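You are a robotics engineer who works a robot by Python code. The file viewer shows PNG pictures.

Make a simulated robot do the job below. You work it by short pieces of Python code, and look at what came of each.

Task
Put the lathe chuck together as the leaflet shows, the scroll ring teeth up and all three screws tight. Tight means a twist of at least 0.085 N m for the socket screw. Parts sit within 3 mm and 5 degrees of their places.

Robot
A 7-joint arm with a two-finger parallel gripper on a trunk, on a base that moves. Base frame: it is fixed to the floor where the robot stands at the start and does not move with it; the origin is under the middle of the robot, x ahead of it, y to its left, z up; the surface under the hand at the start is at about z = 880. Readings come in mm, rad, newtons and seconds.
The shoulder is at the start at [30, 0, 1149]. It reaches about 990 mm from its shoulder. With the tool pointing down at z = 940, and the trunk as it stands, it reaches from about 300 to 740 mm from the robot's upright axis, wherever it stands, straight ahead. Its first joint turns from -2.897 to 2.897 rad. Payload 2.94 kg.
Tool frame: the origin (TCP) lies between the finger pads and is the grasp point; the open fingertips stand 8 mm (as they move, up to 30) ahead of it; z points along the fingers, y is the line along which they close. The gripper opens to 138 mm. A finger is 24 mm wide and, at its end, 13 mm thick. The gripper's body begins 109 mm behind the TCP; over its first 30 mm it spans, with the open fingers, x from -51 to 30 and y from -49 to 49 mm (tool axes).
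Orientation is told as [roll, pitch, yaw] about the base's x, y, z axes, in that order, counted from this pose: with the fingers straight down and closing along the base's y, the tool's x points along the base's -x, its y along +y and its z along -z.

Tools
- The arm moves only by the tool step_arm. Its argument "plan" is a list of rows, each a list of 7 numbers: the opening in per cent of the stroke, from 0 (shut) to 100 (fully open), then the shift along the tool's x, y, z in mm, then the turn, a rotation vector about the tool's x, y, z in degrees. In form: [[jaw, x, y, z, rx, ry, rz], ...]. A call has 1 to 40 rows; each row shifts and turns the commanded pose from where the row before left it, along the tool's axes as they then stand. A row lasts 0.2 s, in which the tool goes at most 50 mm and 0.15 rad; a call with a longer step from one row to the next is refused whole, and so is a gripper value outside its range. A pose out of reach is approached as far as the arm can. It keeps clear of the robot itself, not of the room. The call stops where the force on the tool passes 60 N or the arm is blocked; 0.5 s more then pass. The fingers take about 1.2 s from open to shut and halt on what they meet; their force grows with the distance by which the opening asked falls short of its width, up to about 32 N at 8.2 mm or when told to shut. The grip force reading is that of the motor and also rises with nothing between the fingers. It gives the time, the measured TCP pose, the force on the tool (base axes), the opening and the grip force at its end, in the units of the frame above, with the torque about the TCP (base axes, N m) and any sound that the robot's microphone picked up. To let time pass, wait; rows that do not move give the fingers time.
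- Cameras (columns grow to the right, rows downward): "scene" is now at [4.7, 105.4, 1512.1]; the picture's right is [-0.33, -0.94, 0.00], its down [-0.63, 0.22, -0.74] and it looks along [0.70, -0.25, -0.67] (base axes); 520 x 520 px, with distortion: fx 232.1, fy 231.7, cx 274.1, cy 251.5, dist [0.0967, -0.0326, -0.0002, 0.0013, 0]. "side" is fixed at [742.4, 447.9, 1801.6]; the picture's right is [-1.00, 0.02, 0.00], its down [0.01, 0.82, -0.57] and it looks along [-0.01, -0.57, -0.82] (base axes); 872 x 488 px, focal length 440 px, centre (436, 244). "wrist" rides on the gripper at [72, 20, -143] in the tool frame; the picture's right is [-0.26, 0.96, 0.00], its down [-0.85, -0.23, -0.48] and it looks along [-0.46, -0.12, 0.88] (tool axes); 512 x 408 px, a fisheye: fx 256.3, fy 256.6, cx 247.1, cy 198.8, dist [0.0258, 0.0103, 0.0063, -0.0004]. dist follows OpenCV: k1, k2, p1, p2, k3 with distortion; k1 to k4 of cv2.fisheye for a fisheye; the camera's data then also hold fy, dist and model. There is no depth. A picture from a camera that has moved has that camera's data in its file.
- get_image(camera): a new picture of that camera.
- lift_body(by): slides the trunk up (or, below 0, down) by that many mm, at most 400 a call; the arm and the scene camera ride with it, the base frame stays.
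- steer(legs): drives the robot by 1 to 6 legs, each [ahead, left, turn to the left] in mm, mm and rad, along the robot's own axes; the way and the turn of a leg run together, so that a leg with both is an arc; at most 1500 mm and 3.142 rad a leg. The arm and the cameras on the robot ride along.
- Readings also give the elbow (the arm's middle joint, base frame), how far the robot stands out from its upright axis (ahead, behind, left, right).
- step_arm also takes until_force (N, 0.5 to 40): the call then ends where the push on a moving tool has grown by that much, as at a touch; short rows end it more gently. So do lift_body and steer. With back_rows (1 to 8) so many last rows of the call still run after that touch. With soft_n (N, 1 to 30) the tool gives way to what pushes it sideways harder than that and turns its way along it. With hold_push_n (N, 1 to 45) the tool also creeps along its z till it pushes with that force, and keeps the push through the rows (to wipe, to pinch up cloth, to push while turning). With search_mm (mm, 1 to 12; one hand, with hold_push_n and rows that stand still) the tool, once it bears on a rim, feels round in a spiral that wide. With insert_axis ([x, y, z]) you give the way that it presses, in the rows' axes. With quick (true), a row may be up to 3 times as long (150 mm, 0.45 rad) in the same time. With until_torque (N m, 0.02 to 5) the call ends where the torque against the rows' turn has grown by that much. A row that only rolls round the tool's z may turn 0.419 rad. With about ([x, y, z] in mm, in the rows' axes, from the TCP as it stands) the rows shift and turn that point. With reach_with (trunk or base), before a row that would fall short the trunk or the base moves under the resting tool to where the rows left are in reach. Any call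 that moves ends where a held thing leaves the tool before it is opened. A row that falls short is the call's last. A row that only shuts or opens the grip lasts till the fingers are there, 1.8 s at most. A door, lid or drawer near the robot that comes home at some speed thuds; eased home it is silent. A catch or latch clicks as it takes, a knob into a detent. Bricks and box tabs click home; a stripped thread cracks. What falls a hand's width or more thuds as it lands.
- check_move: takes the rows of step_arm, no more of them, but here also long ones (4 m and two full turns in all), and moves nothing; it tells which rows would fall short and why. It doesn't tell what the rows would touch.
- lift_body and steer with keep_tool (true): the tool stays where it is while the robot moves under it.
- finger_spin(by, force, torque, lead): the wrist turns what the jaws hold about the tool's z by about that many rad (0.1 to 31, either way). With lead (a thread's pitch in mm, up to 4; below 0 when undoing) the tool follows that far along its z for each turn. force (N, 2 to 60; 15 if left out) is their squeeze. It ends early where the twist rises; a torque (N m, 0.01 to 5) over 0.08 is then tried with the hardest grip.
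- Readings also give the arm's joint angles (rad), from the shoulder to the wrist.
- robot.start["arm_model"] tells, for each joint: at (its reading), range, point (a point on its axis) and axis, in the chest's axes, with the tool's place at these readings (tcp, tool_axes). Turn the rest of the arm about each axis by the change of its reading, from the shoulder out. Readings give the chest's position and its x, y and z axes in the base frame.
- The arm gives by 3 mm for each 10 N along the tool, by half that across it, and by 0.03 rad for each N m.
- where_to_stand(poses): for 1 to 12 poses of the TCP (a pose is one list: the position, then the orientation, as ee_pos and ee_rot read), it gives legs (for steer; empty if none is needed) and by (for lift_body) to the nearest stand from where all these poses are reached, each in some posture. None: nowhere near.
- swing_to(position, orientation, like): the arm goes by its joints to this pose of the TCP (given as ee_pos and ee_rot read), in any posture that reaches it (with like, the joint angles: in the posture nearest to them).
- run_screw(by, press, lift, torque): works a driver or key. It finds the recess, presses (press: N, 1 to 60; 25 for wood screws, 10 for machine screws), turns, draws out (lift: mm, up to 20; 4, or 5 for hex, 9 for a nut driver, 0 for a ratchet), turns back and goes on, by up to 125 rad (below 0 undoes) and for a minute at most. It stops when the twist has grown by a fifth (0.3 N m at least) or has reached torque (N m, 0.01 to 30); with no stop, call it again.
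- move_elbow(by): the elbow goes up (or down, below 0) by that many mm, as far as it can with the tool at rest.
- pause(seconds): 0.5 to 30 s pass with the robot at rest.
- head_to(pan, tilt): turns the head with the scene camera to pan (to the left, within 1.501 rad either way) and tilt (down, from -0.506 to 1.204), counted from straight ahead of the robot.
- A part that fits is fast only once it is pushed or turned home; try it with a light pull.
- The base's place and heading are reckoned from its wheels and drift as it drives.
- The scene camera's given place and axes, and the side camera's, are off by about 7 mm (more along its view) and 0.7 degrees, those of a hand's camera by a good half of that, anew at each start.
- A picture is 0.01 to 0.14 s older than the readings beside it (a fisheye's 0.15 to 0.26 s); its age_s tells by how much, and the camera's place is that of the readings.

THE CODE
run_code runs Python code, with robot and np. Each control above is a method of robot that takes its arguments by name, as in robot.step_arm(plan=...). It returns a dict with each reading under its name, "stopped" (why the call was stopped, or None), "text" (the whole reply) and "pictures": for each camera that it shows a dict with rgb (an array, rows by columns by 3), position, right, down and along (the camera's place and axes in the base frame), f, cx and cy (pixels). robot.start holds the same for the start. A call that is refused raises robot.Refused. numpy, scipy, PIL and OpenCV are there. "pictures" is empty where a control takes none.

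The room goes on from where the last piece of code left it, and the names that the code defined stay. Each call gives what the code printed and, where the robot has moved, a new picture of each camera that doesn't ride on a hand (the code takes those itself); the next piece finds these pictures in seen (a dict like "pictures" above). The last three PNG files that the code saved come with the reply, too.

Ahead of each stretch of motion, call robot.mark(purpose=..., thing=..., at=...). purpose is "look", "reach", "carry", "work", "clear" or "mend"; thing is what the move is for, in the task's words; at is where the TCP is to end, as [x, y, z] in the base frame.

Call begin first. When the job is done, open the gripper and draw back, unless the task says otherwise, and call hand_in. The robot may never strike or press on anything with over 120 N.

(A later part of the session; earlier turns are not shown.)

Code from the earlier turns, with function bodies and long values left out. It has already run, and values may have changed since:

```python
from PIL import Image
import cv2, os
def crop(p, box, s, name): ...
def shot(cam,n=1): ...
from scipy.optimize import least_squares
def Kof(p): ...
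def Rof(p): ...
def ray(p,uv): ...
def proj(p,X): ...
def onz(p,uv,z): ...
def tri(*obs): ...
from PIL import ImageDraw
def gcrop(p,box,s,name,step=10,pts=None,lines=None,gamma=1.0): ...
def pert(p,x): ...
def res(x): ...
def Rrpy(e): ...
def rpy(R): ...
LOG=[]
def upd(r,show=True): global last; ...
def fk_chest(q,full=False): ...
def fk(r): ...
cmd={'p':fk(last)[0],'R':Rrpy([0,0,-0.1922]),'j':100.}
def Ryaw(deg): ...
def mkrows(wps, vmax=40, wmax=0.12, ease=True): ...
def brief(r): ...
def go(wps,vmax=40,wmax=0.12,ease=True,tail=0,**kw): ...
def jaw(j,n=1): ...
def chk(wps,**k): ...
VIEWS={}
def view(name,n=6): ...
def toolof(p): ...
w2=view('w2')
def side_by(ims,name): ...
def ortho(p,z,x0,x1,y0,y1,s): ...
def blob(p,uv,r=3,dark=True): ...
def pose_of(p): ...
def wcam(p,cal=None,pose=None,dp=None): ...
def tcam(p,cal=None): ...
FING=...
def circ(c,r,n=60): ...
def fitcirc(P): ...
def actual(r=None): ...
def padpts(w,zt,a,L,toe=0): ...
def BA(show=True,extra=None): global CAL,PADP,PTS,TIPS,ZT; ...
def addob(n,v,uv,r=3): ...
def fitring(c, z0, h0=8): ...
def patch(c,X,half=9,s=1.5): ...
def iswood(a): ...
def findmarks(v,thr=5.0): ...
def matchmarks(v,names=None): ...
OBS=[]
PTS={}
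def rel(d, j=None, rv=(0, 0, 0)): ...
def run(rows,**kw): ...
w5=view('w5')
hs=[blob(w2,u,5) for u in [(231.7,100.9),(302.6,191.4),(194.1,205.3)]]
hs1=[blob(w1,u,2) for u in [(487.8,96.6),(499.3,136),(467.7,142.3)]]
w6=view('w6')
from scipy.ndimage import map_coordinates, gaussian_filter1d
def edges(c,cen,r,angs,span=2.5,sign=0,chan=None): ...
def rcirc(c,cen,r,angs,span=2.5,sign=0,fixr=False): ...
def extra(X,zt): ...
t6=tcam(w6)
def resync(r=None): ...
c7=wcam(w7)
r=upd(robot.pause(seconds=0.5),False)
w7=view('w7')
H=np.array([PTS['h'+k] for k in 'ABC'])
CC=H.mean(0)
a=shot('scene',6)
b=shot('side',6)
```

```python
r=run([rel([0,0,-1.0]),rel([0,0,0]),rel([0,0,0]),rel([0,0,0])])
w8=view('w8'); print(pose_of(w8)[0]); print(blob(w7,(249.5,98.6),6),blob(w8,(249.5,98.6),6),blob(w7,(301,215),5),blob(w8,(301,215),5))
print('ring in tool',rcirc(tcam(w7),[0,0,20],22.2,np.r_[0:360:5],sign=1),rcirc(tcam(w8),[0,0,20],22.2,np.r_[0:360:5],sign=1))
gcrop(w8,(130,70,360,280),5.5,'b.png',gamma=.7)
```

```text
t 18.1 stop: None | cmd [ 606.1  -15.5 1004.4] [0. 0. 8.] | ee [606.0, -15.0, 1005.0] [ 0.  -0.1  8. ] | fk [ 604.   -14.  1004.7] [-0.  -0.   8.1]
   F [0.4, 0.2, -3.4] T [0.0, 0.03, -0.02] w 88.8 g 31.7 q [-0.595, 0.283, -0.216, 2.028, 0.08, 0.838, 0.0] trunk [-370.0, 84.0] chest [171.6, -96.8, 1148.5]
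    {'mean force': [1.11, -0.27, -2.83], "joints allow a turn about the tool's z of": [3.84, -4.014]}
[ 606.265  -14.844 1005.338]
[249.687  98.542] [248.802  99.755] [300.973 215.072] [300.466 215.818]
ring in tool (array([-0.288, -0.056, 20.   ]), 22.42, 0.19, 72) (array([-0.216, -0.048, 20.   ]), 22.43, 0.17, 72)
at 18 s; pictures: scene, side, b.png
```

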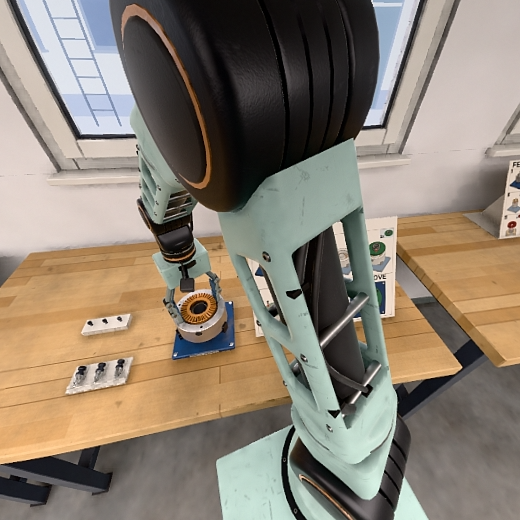

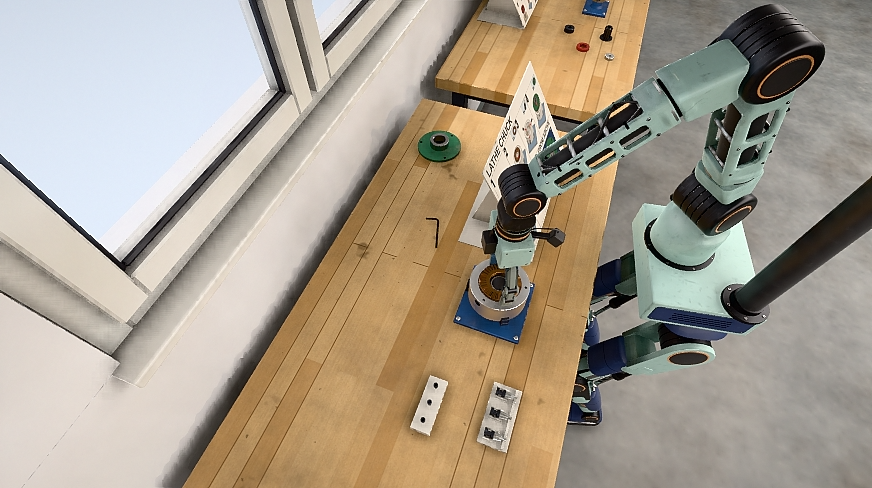

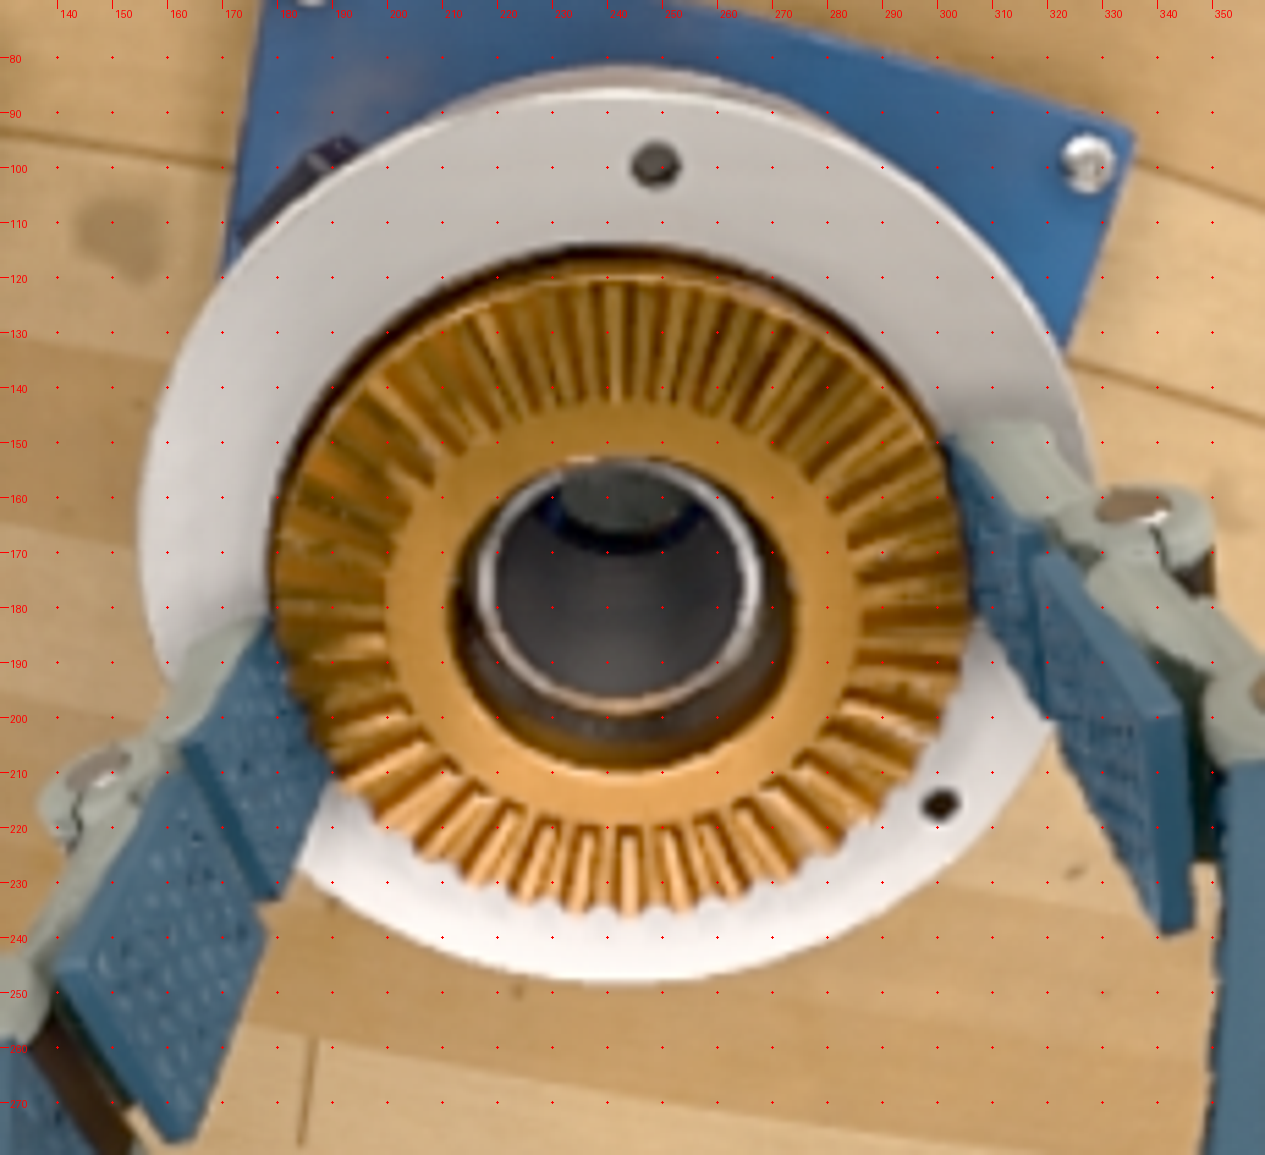

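```python
robot.mark(purpose='clear',thing='scroll ring',at=[606,-15,1005])
r=run([rel([0,0,0],72),rel([0,0,0]),rel([0,0,0])]); print(r['text'])
w9=view('w9'); gcrop(w9,(130,70,360,280),5.5,'b.png',gamma=.7)
sc9=shot('scene',6); sd9=shot('side',6)
side_by([gcrop(sc9,(160,275,240,350),9,None),gcrop(sd9,(460,250,540,325),9,None)],'a.png')
```

```text
t 19.5 stop: None | cmd [ 606.1  -15.5 1004.4] [0. 0. 8.] | ee [605.8, -14.8, 1003.9] [ 0.  -0.1  8. ] | fk [ 604.6  -14.8 1004.3] [-0.  -0.1  8. ]
   F [0.4, 0.5, -0.5] T [0.01, 0.0, -0.01] w 99.0 g 0.0 q [-0.593, 0.284, -0.216, 2.028, 0.08, 0.836, 0.0] trunk [-370.0, 84.0] chest [171.4, -96.8, 1148.5]
    {'mean force': [-0.01, -0.22, -0.4], "joints allow a turn about the tool's z of": [3.84, -4.014]}
time_s: 19.5
ee_pos: [605.8, -14.8, 1003.9]
ee_rot: [0.0, -0.002, 0.14]
wrist_force: [0.4, 0.5, -0.5]
mean force: [-0.01, -0.22, -0.4]
wrist_torque: [0.01, 0.0, -0.01]
width: 99.0
grasp_force: 0.0
joint angles: [-0.593, 0.284, -0.216, 2.028, 0.08, 0.836, 0.0]
elbow: [326.5, -58.3, 1484.0]
joints allow a turn about the tool's z of: [3.84, -4.014]
trunk travel left (down, up): [-370.0, 84.0]
robot x, y, heading: [170.4, -91.1, -0.194]
stands out: [465.0, 283.0, 283.0, 283.0]
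chest position: [171.4, -96.8, 1148.5]
chest axes: [[0.9815, -0.1917, 0.0], [0.1917, 0.9815, 0.0], [0.0, 0.0, 1.0]]
head pan, tilt: [-0.337, 0.733]
at 20 s; pictures: scene, side, b.png, a.png
```

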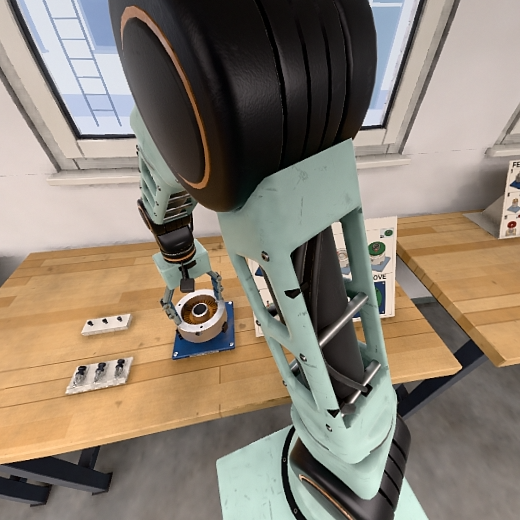

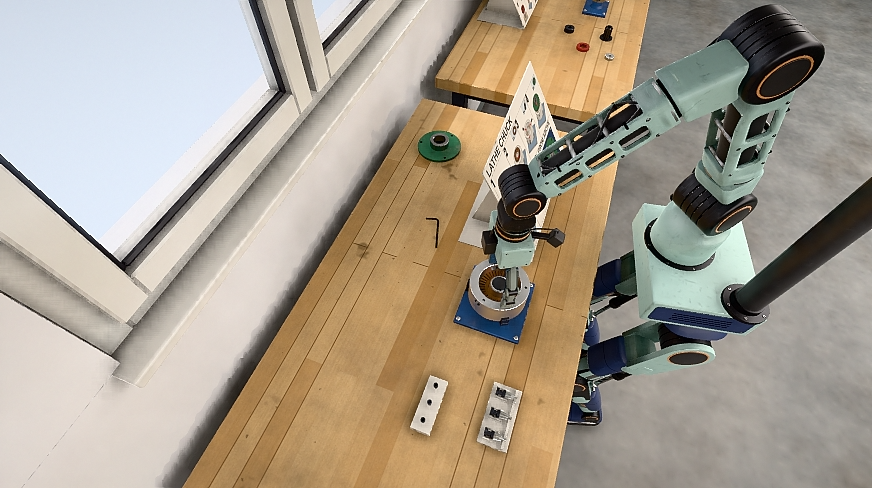

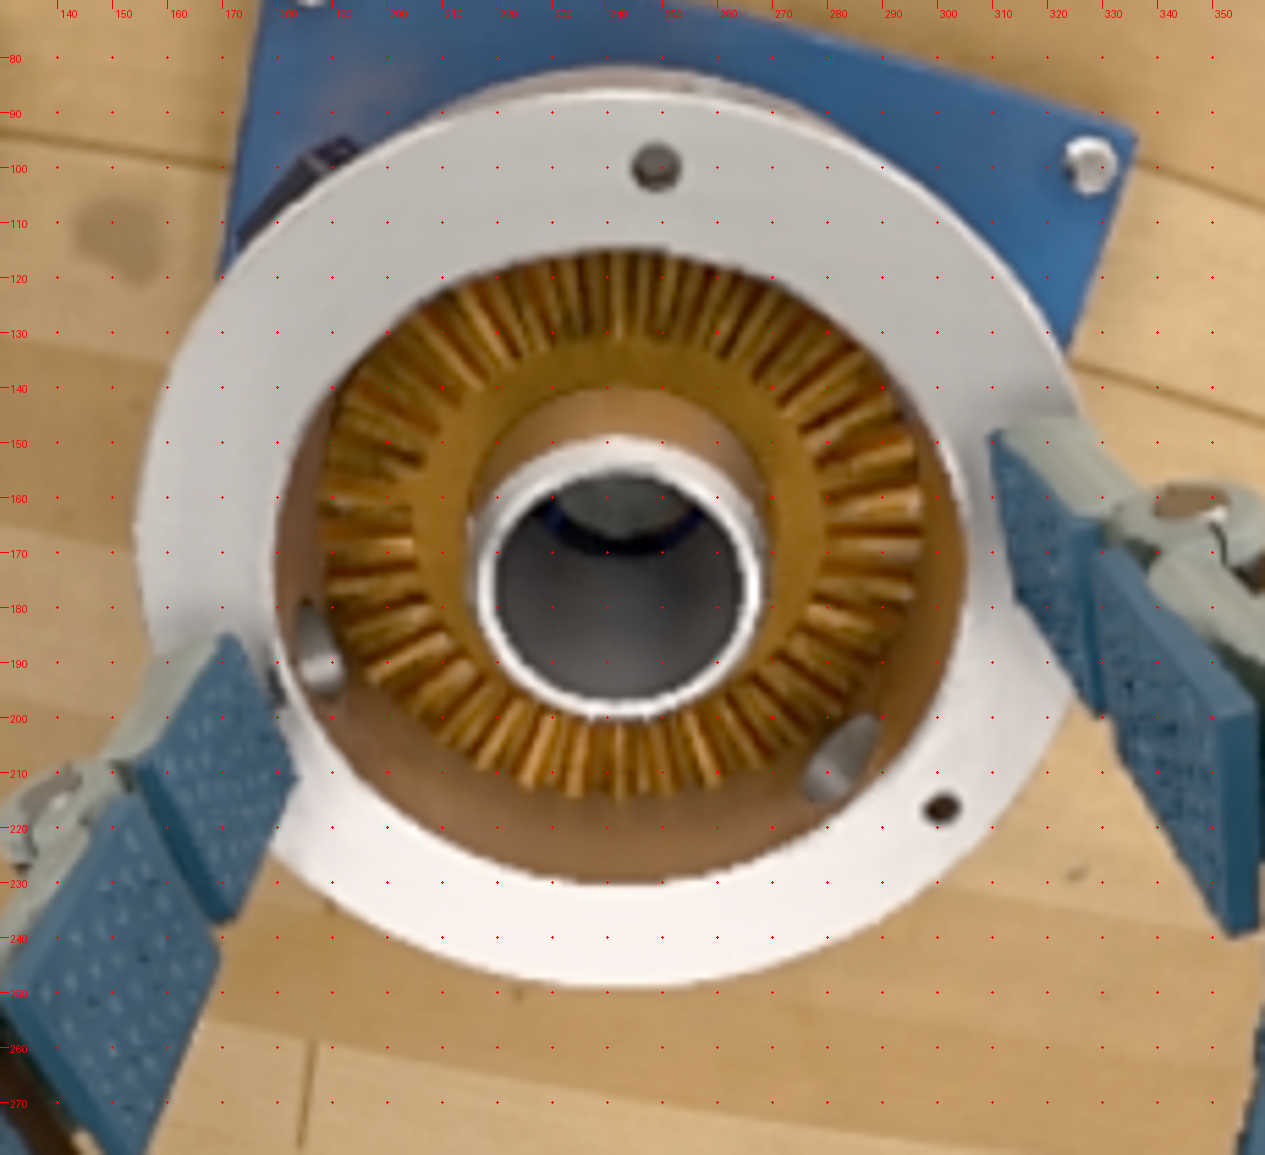

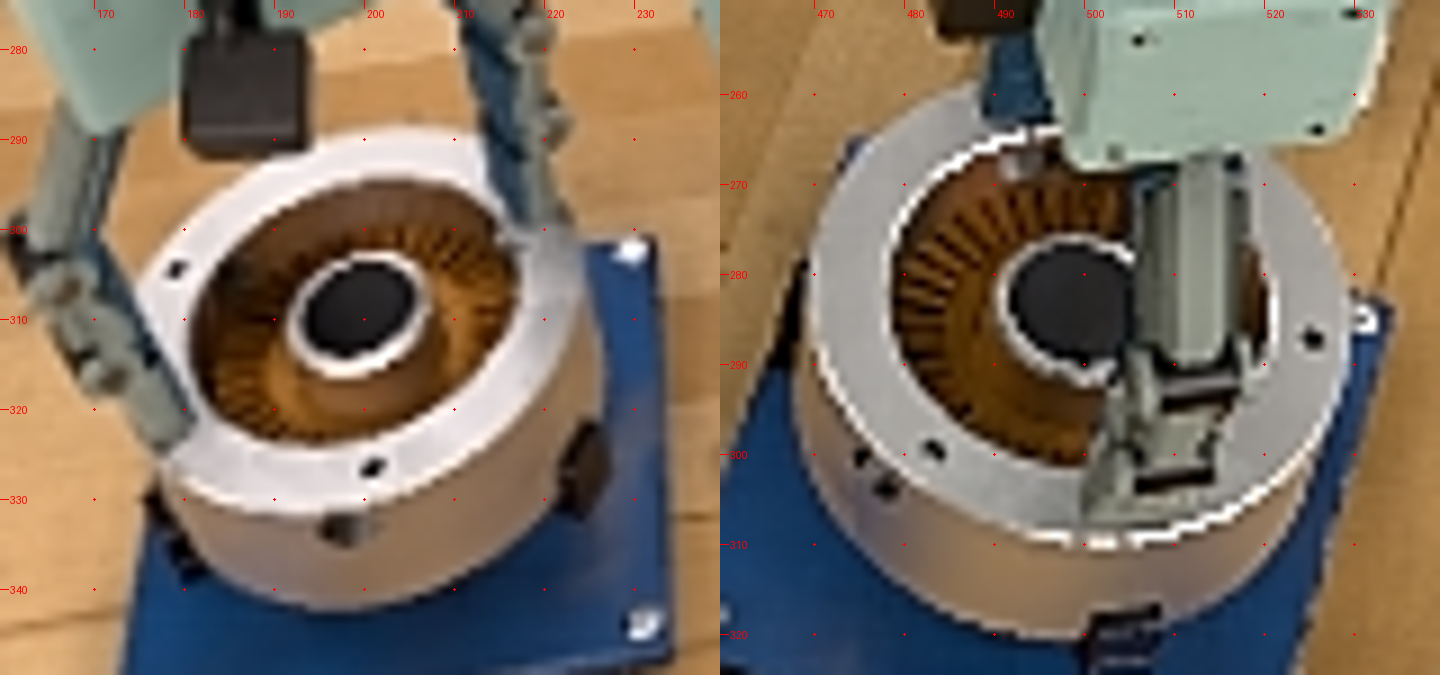

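```python
addob('hA','w9',(249,100),6); addob('hB','w9',(300.7,216.5),5); print(matchmarks('w9'))
OBS=[o for o in OBS if o[1] not in('w6','w7')]; OBS=[o for o in OBS if sum(q[0]==o[0] for q in OBS)>1]
BA(extra=extra); H=np.array([PTS['h'+k] for k in 'ABC']); CC=H.mean(0); print(CC,w9['pose'][0],np.degrees(np.arctan2(*(H-CC)[:,[1,0]].T)),np.linalg.norm(H-CC,axis=1))
c9=wcam(w9); c2=wcam(w2)
print('outer',rcirc(c9,CC,65.3,np.r_[-60:60:3,120:250:3]),rcirc(c2,CC,65.3,np.r_[-55:55:3,105:150:3,215:255:3]))
print('pocket',rcirc(c9,CC-[0,0,1],45.7,np.r_[0:360:3]))
def unwrap(c,cen,r,a0,half=22,z0=3,z1=-32,s=12,name=None):
    A,Z=np.meshgrid(np.radians(a0)+np.arange(-half,half,1/s)/r,np.arange(z0,z1,-1/s))
    uv=proj(c,np.c_[cen[0]+r*np.cos(A.ravel()),cen[1]+r*np.sin(A.ravel()),cen[2]+Z.ravel()]).reshape(*A.shape,2).astype(np.float32)
    im=Image.fromarray(cv2.remap(c['rgb'],uv[...,0],uv[...,1],cv2.INTER_CUBIC)); d=ImageDraw.Draw(im)
    for t in range(-20,21,5):
        for z in range(0,z1,-5):
            x,y=(t+half)*s,(z0-z)*s; d.ellipse([x-1.5,y-1.5,x+1.5,y+1.5],fill=(0,255,0) if t==0 or z==0 else (255,0,0))
    return im
def stack(ims,name):
    o=Image.new('RGB',(max(i.width for i in ims),sum(i.height for i in ims))); y=0
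    for i in ims: o.paste(i,(0,y)); y+=i.height
    o.save(name)
side_by([unwrap(c9,CC,45.5,39),unwrap(c9,CC,45.5,-81)],'a.png'); side_by([unwrap(c2,CC,45.5,39),unwrap(c2,CC,45.5,-81)],'b.png')
stack([Image.open('a.png'),Image.open('b.png')],'a.png')
gcrop(w9,(160,100,320,240),7,'b.png',gamma=.7,lines=[proj(c9,circ(CC-[0,0,z],r)) for z,r in((24,22.2),(24,30),(21,44))])
gcrop(w2,(170,100,320,230),7,'c.png',lines=[proj(c2,circ(CC-[0,0,z],r)) for z,r in((32,21.5),(32,45.5))])
print(onz(c2,[blob(w2,(178,83),6,False),blob(w2,(310,83),6,False)],ZT+10))
```

```text
77
finger 138 1.09
finger 107.5 0.57
finger 99.5 0.96
w1 3 err 0.19 hA [-0.07  0.25  0.31] [ 0.05 -0.01  0.02]
w2 73 err 0.39 t_33 [-0.32 -1.19  0.49] [-0.12  0.13  0.03]
w3 49 err 0.36 t_104 [0.63 0.2  0.08] [ 0.02 -0.05  0.02]
w4 40 err 0.29 t_104 [-0.55 -0.12 -0.23] [-0.03  0.03 -0.04]
w9 69 err 0.46 t_212 [ 0.33  0.58 -0.72] [ 0.06 -0.08 -0.01]
cost 41.6 cal [0.475 2.38  1.755] [-0.149 -0.351  0.246] sd [0.522 0.31  1.101] [0.077 0.092 0.076] zt 877.53 1.29 a,L,dw,toe [11.76  32.328  0.248  1.685] tips [ 7.916 20.185 22.623]
[605.988 -15.307 975.825] [ 605.554  -14.594 1002.807] [167.554  47.562 -72.485] [56.426 56.475 56.457]
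outer (array([605.589, -15.081, 975.825]), 65.15, 0.14, 84) (array([605.507, -14.983, 975.825]), 65.02, 0.17, 66)
pocket (array([605.893, -15.222, 974.825]), 46.21, 0.14, 120)
[[515.933 -57.678 887.535]
 [566.151  76.051 887.535]]
at 20 s; pictures: a.png, b.png, c.png
```

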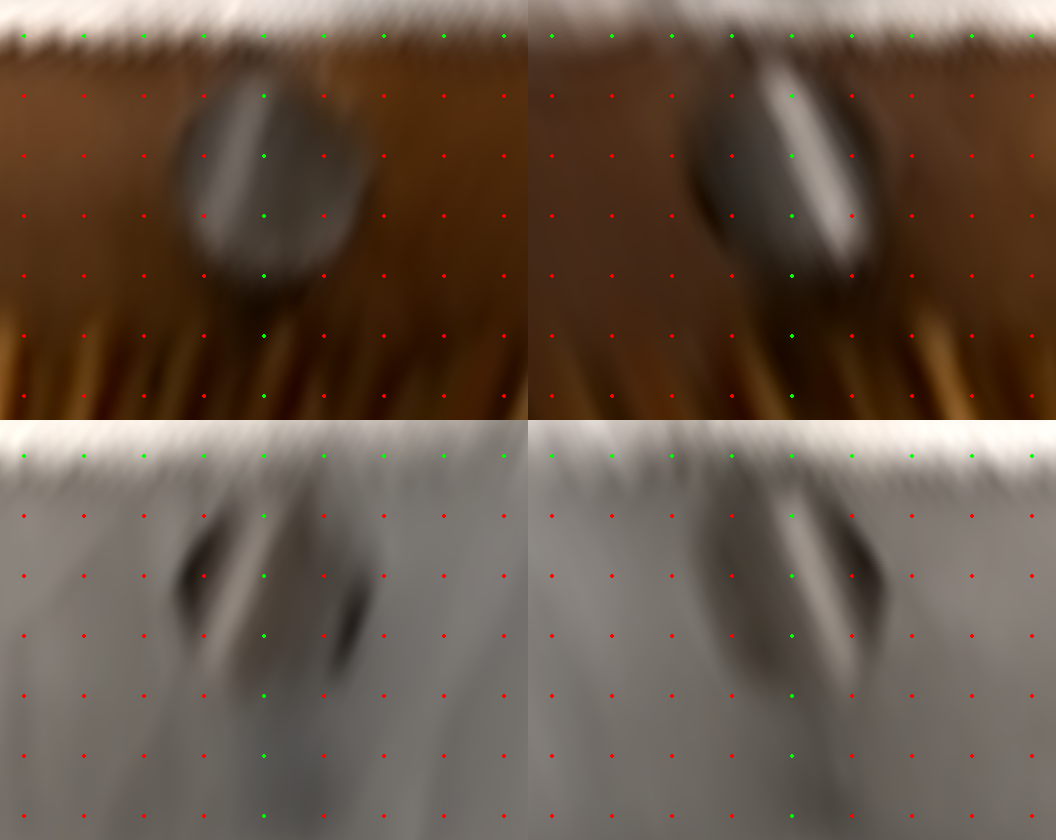

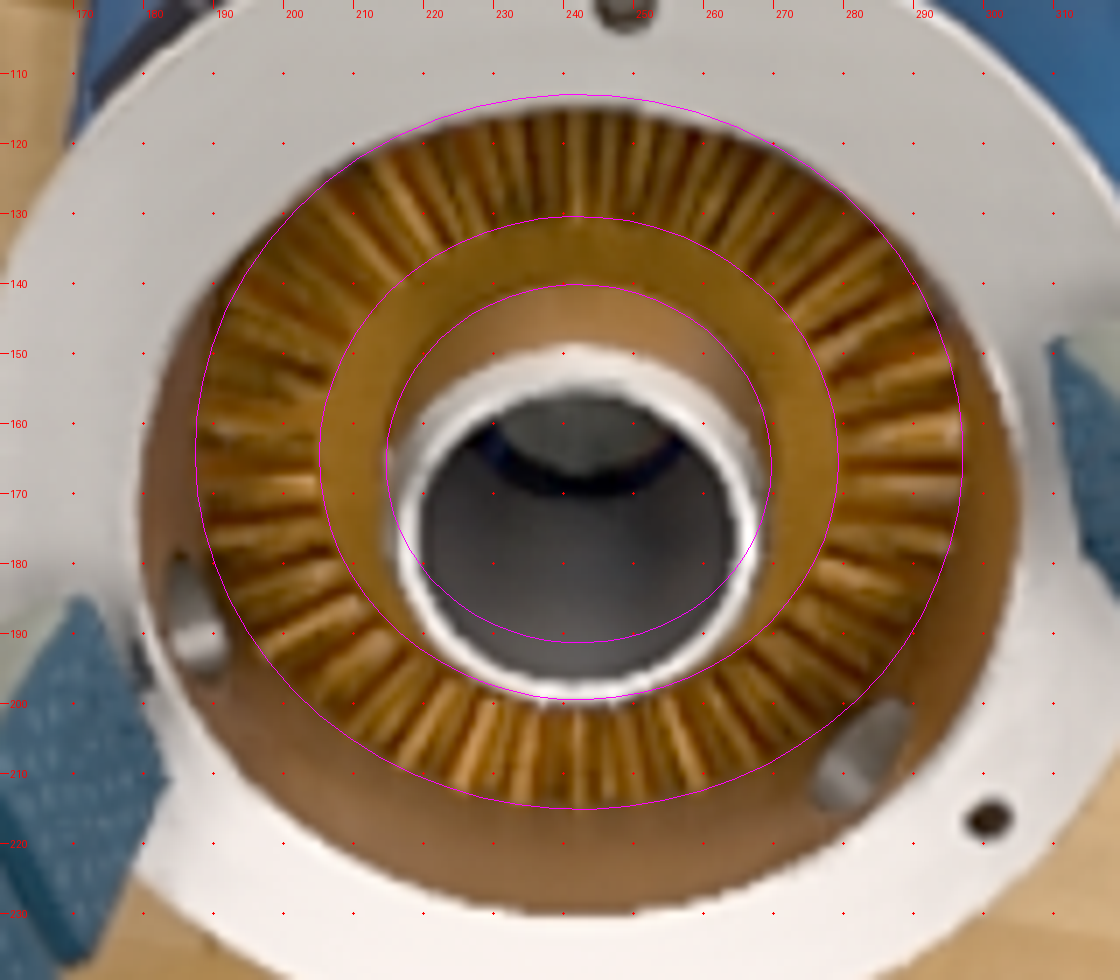

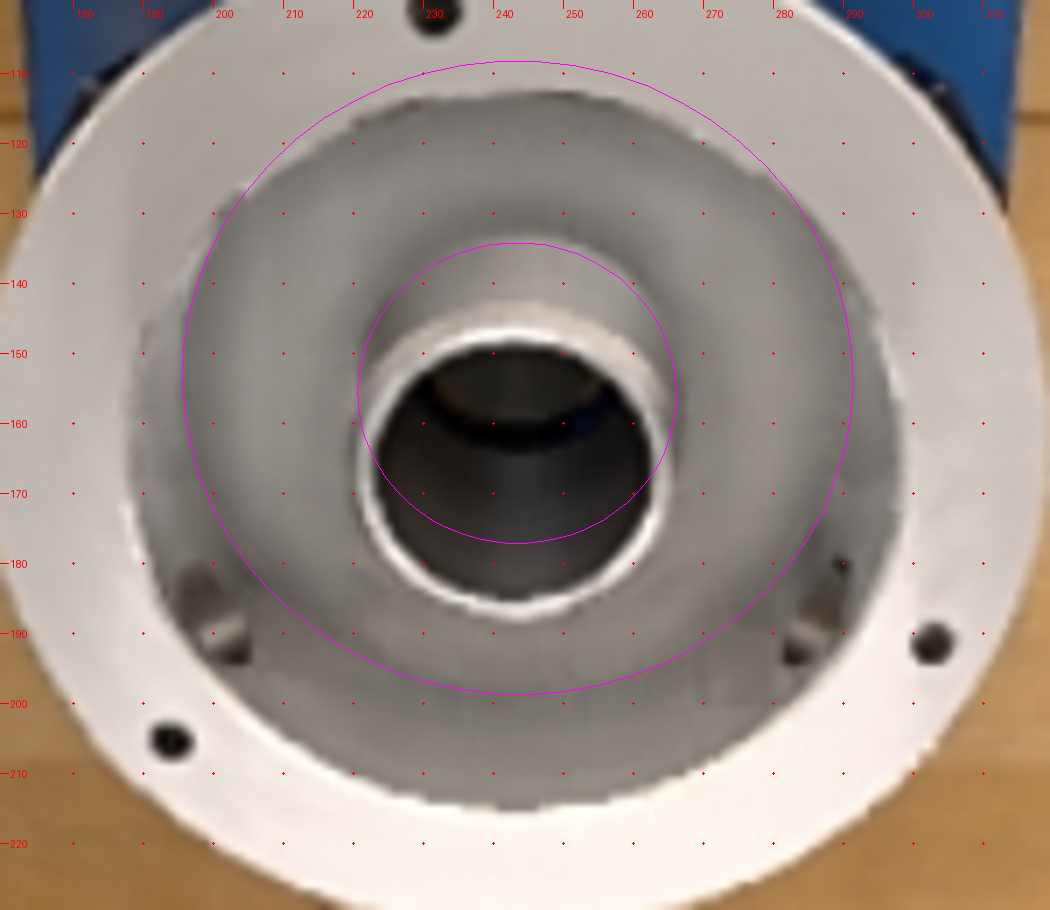

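```python
TH=-20.6; U=np.array([np.cos(np.radians(TH)),np.sin(np.radians(TH)),0]); Vv=np.array([-U[1],U[0],0]); Z=np.array([0,0,1.])
ph=onz(c2,[(409.9,94.6),(435.9,99),(459,103.7)],892); print(ph)
tgt=ph[0]+10*U; tgt[2]=955
robot.mark(purpose='reach',thing='first pinion',at=[float(tgt[0]),float(tgt[1]),917])
go([([607,0,1026],Ryaw(4),65),([616,130,1026],Ryaw(-14),42),(tgt+[0,-4,30],Ryaw(TH),30),(tgt,None,None)],vmax=35,tail=1)
w10=view('w10'); print(pose_of(w10)[0])
gcrop(w10,(0,0,512,408),2.5,'a.png',step=50)
gcrop(w10,(200,85,380,205),7,'b.png')
```

```text
[[612.48  193.733 892.   ]
 [626.769 233.026 892.   ]
 [641.538 272.801 892.   ]]
t 21.9 stop: None | cmd [621.8 190.2 955. ] [  0.    0.  -20.6] | ee [619.8, 190.9, 952.6] [ -0.2  -0.1 -20.5] | fk [620.  191.7 953.2] [  0.   -0.1 -20.5]
   F [-0.7, 0.9, 0.5] T [-0.07, 0.03, 0.01] w 41.7 g 0.1 q [-0.925, 0.59, -0.164, 1.707, 0.119, 0.853, 0.876] trunk [-370.0, 84.0] chest [171.5, -96.7, 1148.5]
    {"joints allow a turn about the tool's z of": [2.793, -4.712]}
[619.227 190.884 952.711]
at 22 s; pictures: scene, side, a.png, b.png
```

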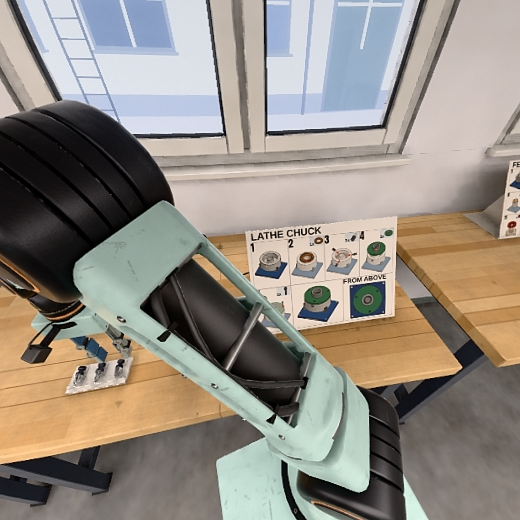

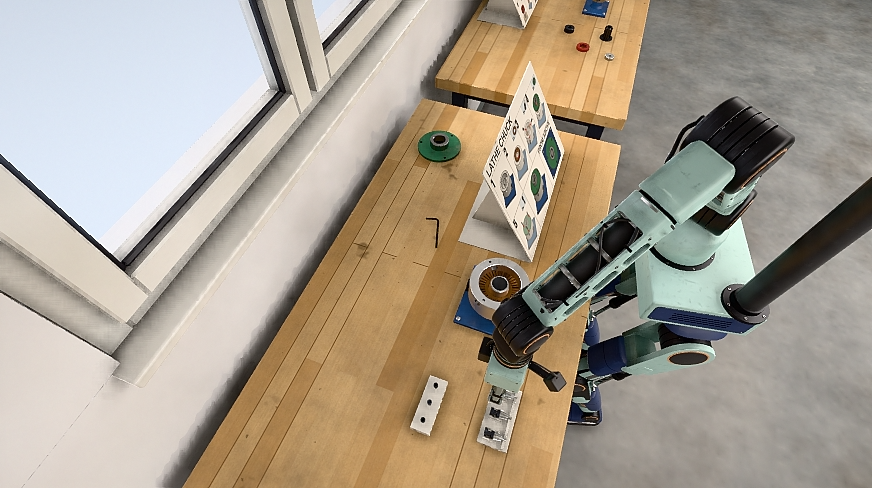

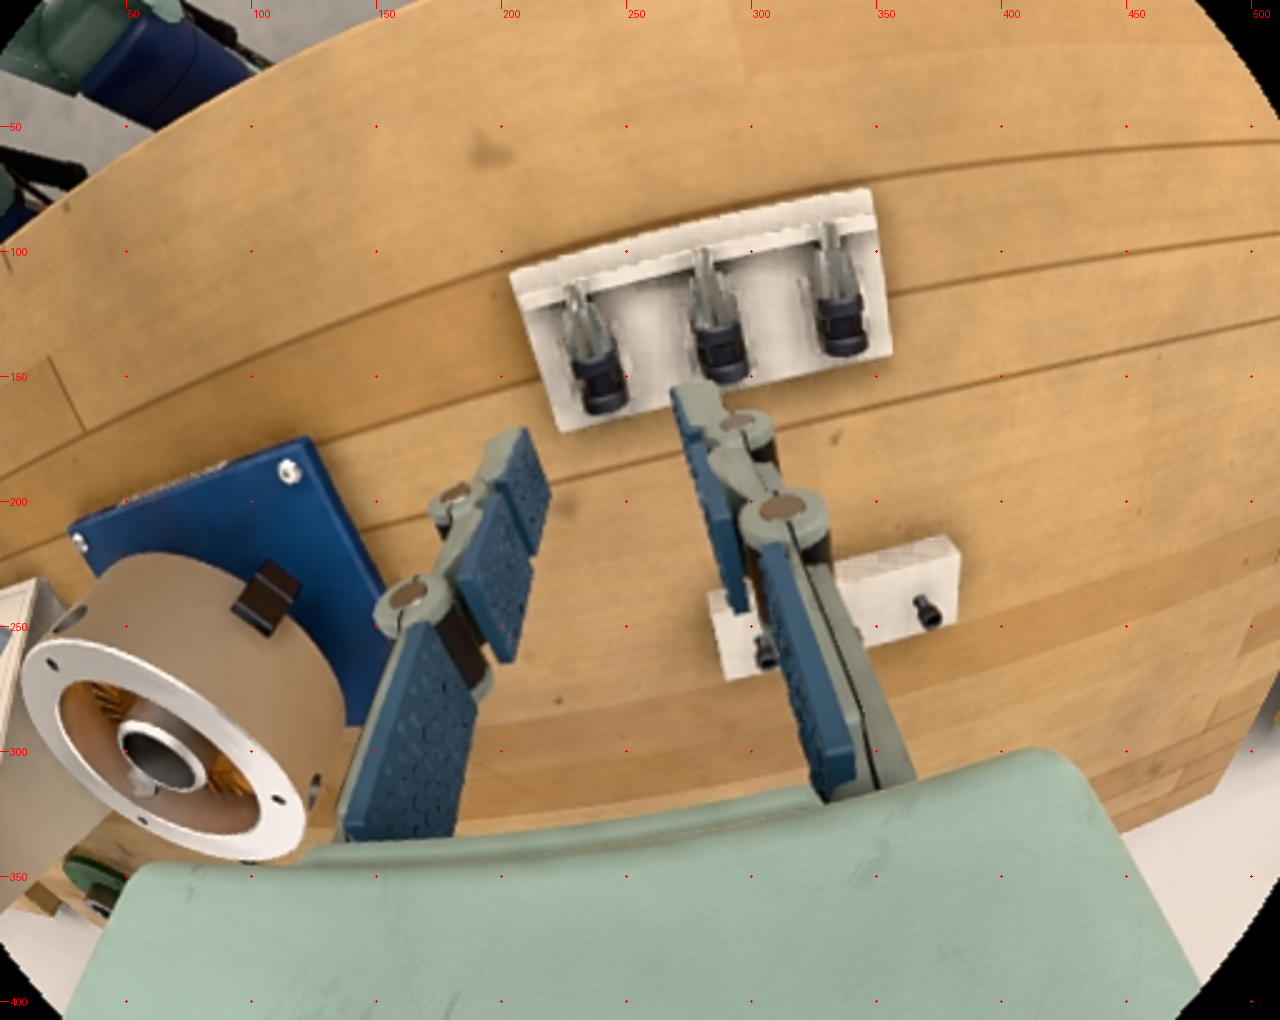

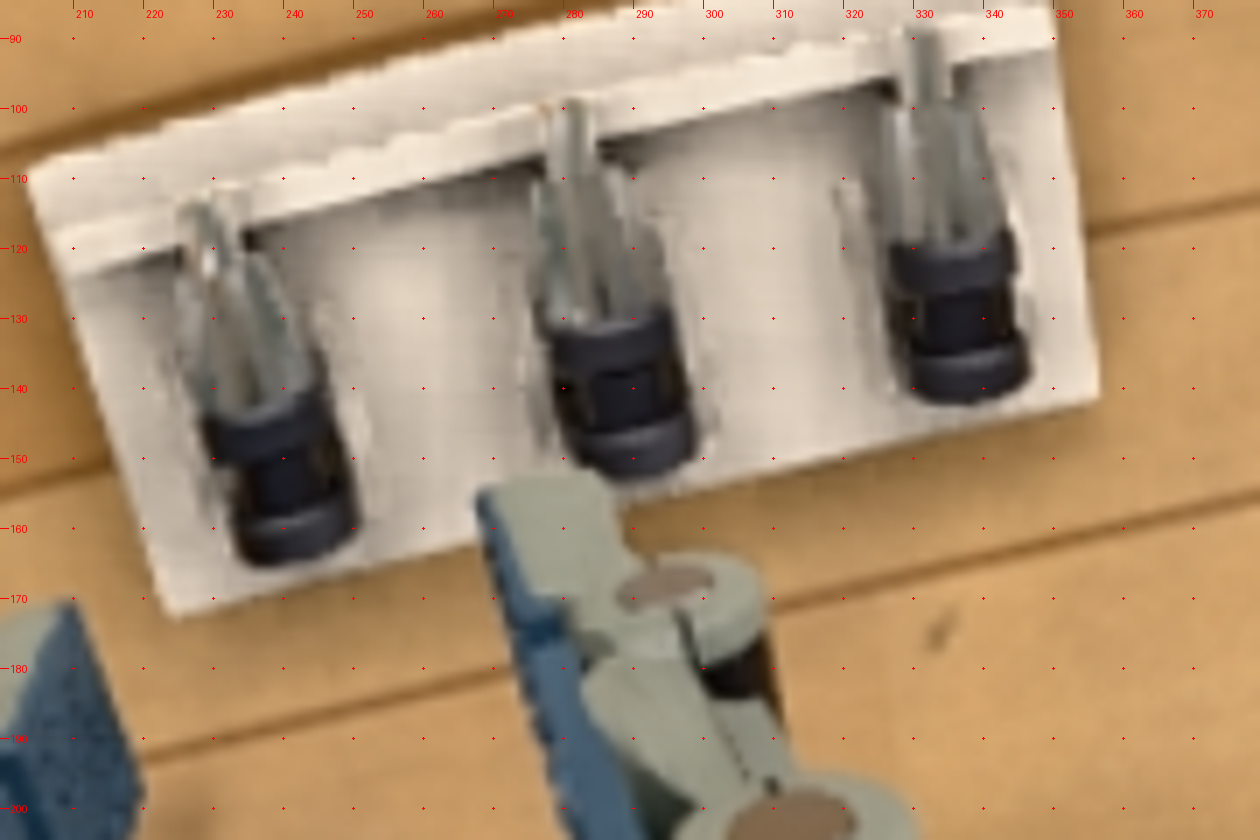

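```python
c10=wcam(w10)
for k in 'ABC': addob('h'+k,'w10',proj(c10,PTS['h'+k])[0],4)
findmarks('w10',5); print(matchmarks('w10'),matchmarks('w2'),matchmarks('w9'))
FING.append((41.7,[(210.3,169.8),(220.4,198),None,None,(267.2,155.2),None,None,None]))
BA(extra=extra); H=np.array([PTS['h'+k] for k in 'ABC']); CC=H.mean(0); print(CC,w10['pose'][0],np.linalg.norm(H-CC,axis=1))
c10=wcam(w10); c2=wcam(w2); c9=wcam(w9)
def frame(d):
    d=d/np.linalg.norm(d); a=np.cross([0,0,1.] if abs(d[2])<.9 else [1.,0,0],d); a/=np.linalg.norm(a); return d,a,np.cross(d,a)
def ring3(o,d,s,r,n=24):
    d,a,b=frame(d); t=np.linspace(0,2*np.pi,n+1); return o+s*d+r*(np.outer(np.cos(t),a)+np.outer(np.sin(t),b))
def rend(c,box,parts,ss=6):
    # parts: list of (points, value) convex pieces, painted in order
    im=np.zeros(((box[3]-box[1])*ss,(box[2]-box[0])*ss),np.uint8)
    for P,val in parts:
        uv=(proj(c,P)-[box[0],box[1]]+.5)*ss-.5; h=cv2.convexHull((uv*16).astype(np.int32)); cv2.fillConvexPoly(im,h,int(val),cv2.LINE_8,4)
    return cv2.resize(cv2.GaussianBlur(im.astype(np.float32)/255,(0,0),.6*ss),None,fx=1/ss,fy=1/ss,interpolation=cv2.INTER_AREA)
side_by([gcrop(w9,(375,75,490,190),8,None,gamma=.8),gcrop(w10,(215,105,260,175),13,None,gamma=.6)],'a.png')
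side_by([unwrap(c10,CC,65.2,39.4),unwrap(c10,CC,65.2,159.4),unwrap(c10,CC,45.5,-80.6)],'b.png')
gcrop(w10,(0,205,150,355),7,'c.png')
```

```text
22 4 17
finger 138 1.35
finger 107.5 0.51
finger 99.5 1.18
finger 41.7 0.31
w1 3 err 0.12 hC [0.06 0.38 0.49] [ 0.08 -0.03  0.01]
w10 31 err 0.51 t_366 [0.97 0.12 2.73] [-0.05  0.03  0.  ]
w2 80 err 0.43 t_275 [-0.89 -1.77  0.55] [-0.11  0.12  0.01]
w3 49 err 0.37 t_104 [ 0.69  0.08 -0.06] [ 0.03 -0.06  0.02]
w4 40 err 0.29 t_104 [-0.45 -0.25 -0.48] [-0.02  0.03 -0.04]
w6 10 err 0.49 t_409 [-0.09  0.77 -1.67] [-0.01 -0.02  0.1 ]
w9 86 err 0.49 t_409 [-0.19  0.03 -0.66] [ 0.06 -0.06 -0.04]
cost 78.4 cal [0.679 2.436 1.548] [-0.1   -0.362  0.154] sd [0.467 0.261 1.057] [0.059 0.074 0.068] zt 877.08 1.15 a,L,dw,toe [11.807 32.314  0.43   1.727] tips [ 7.926 20.231 22.687 29.479]
[604.909 -15.758 977.002] [620.196 191.008 955.443] [56.128 56.146 56.168]
at 22 s; pictures: a.png, b.png, c.png
```

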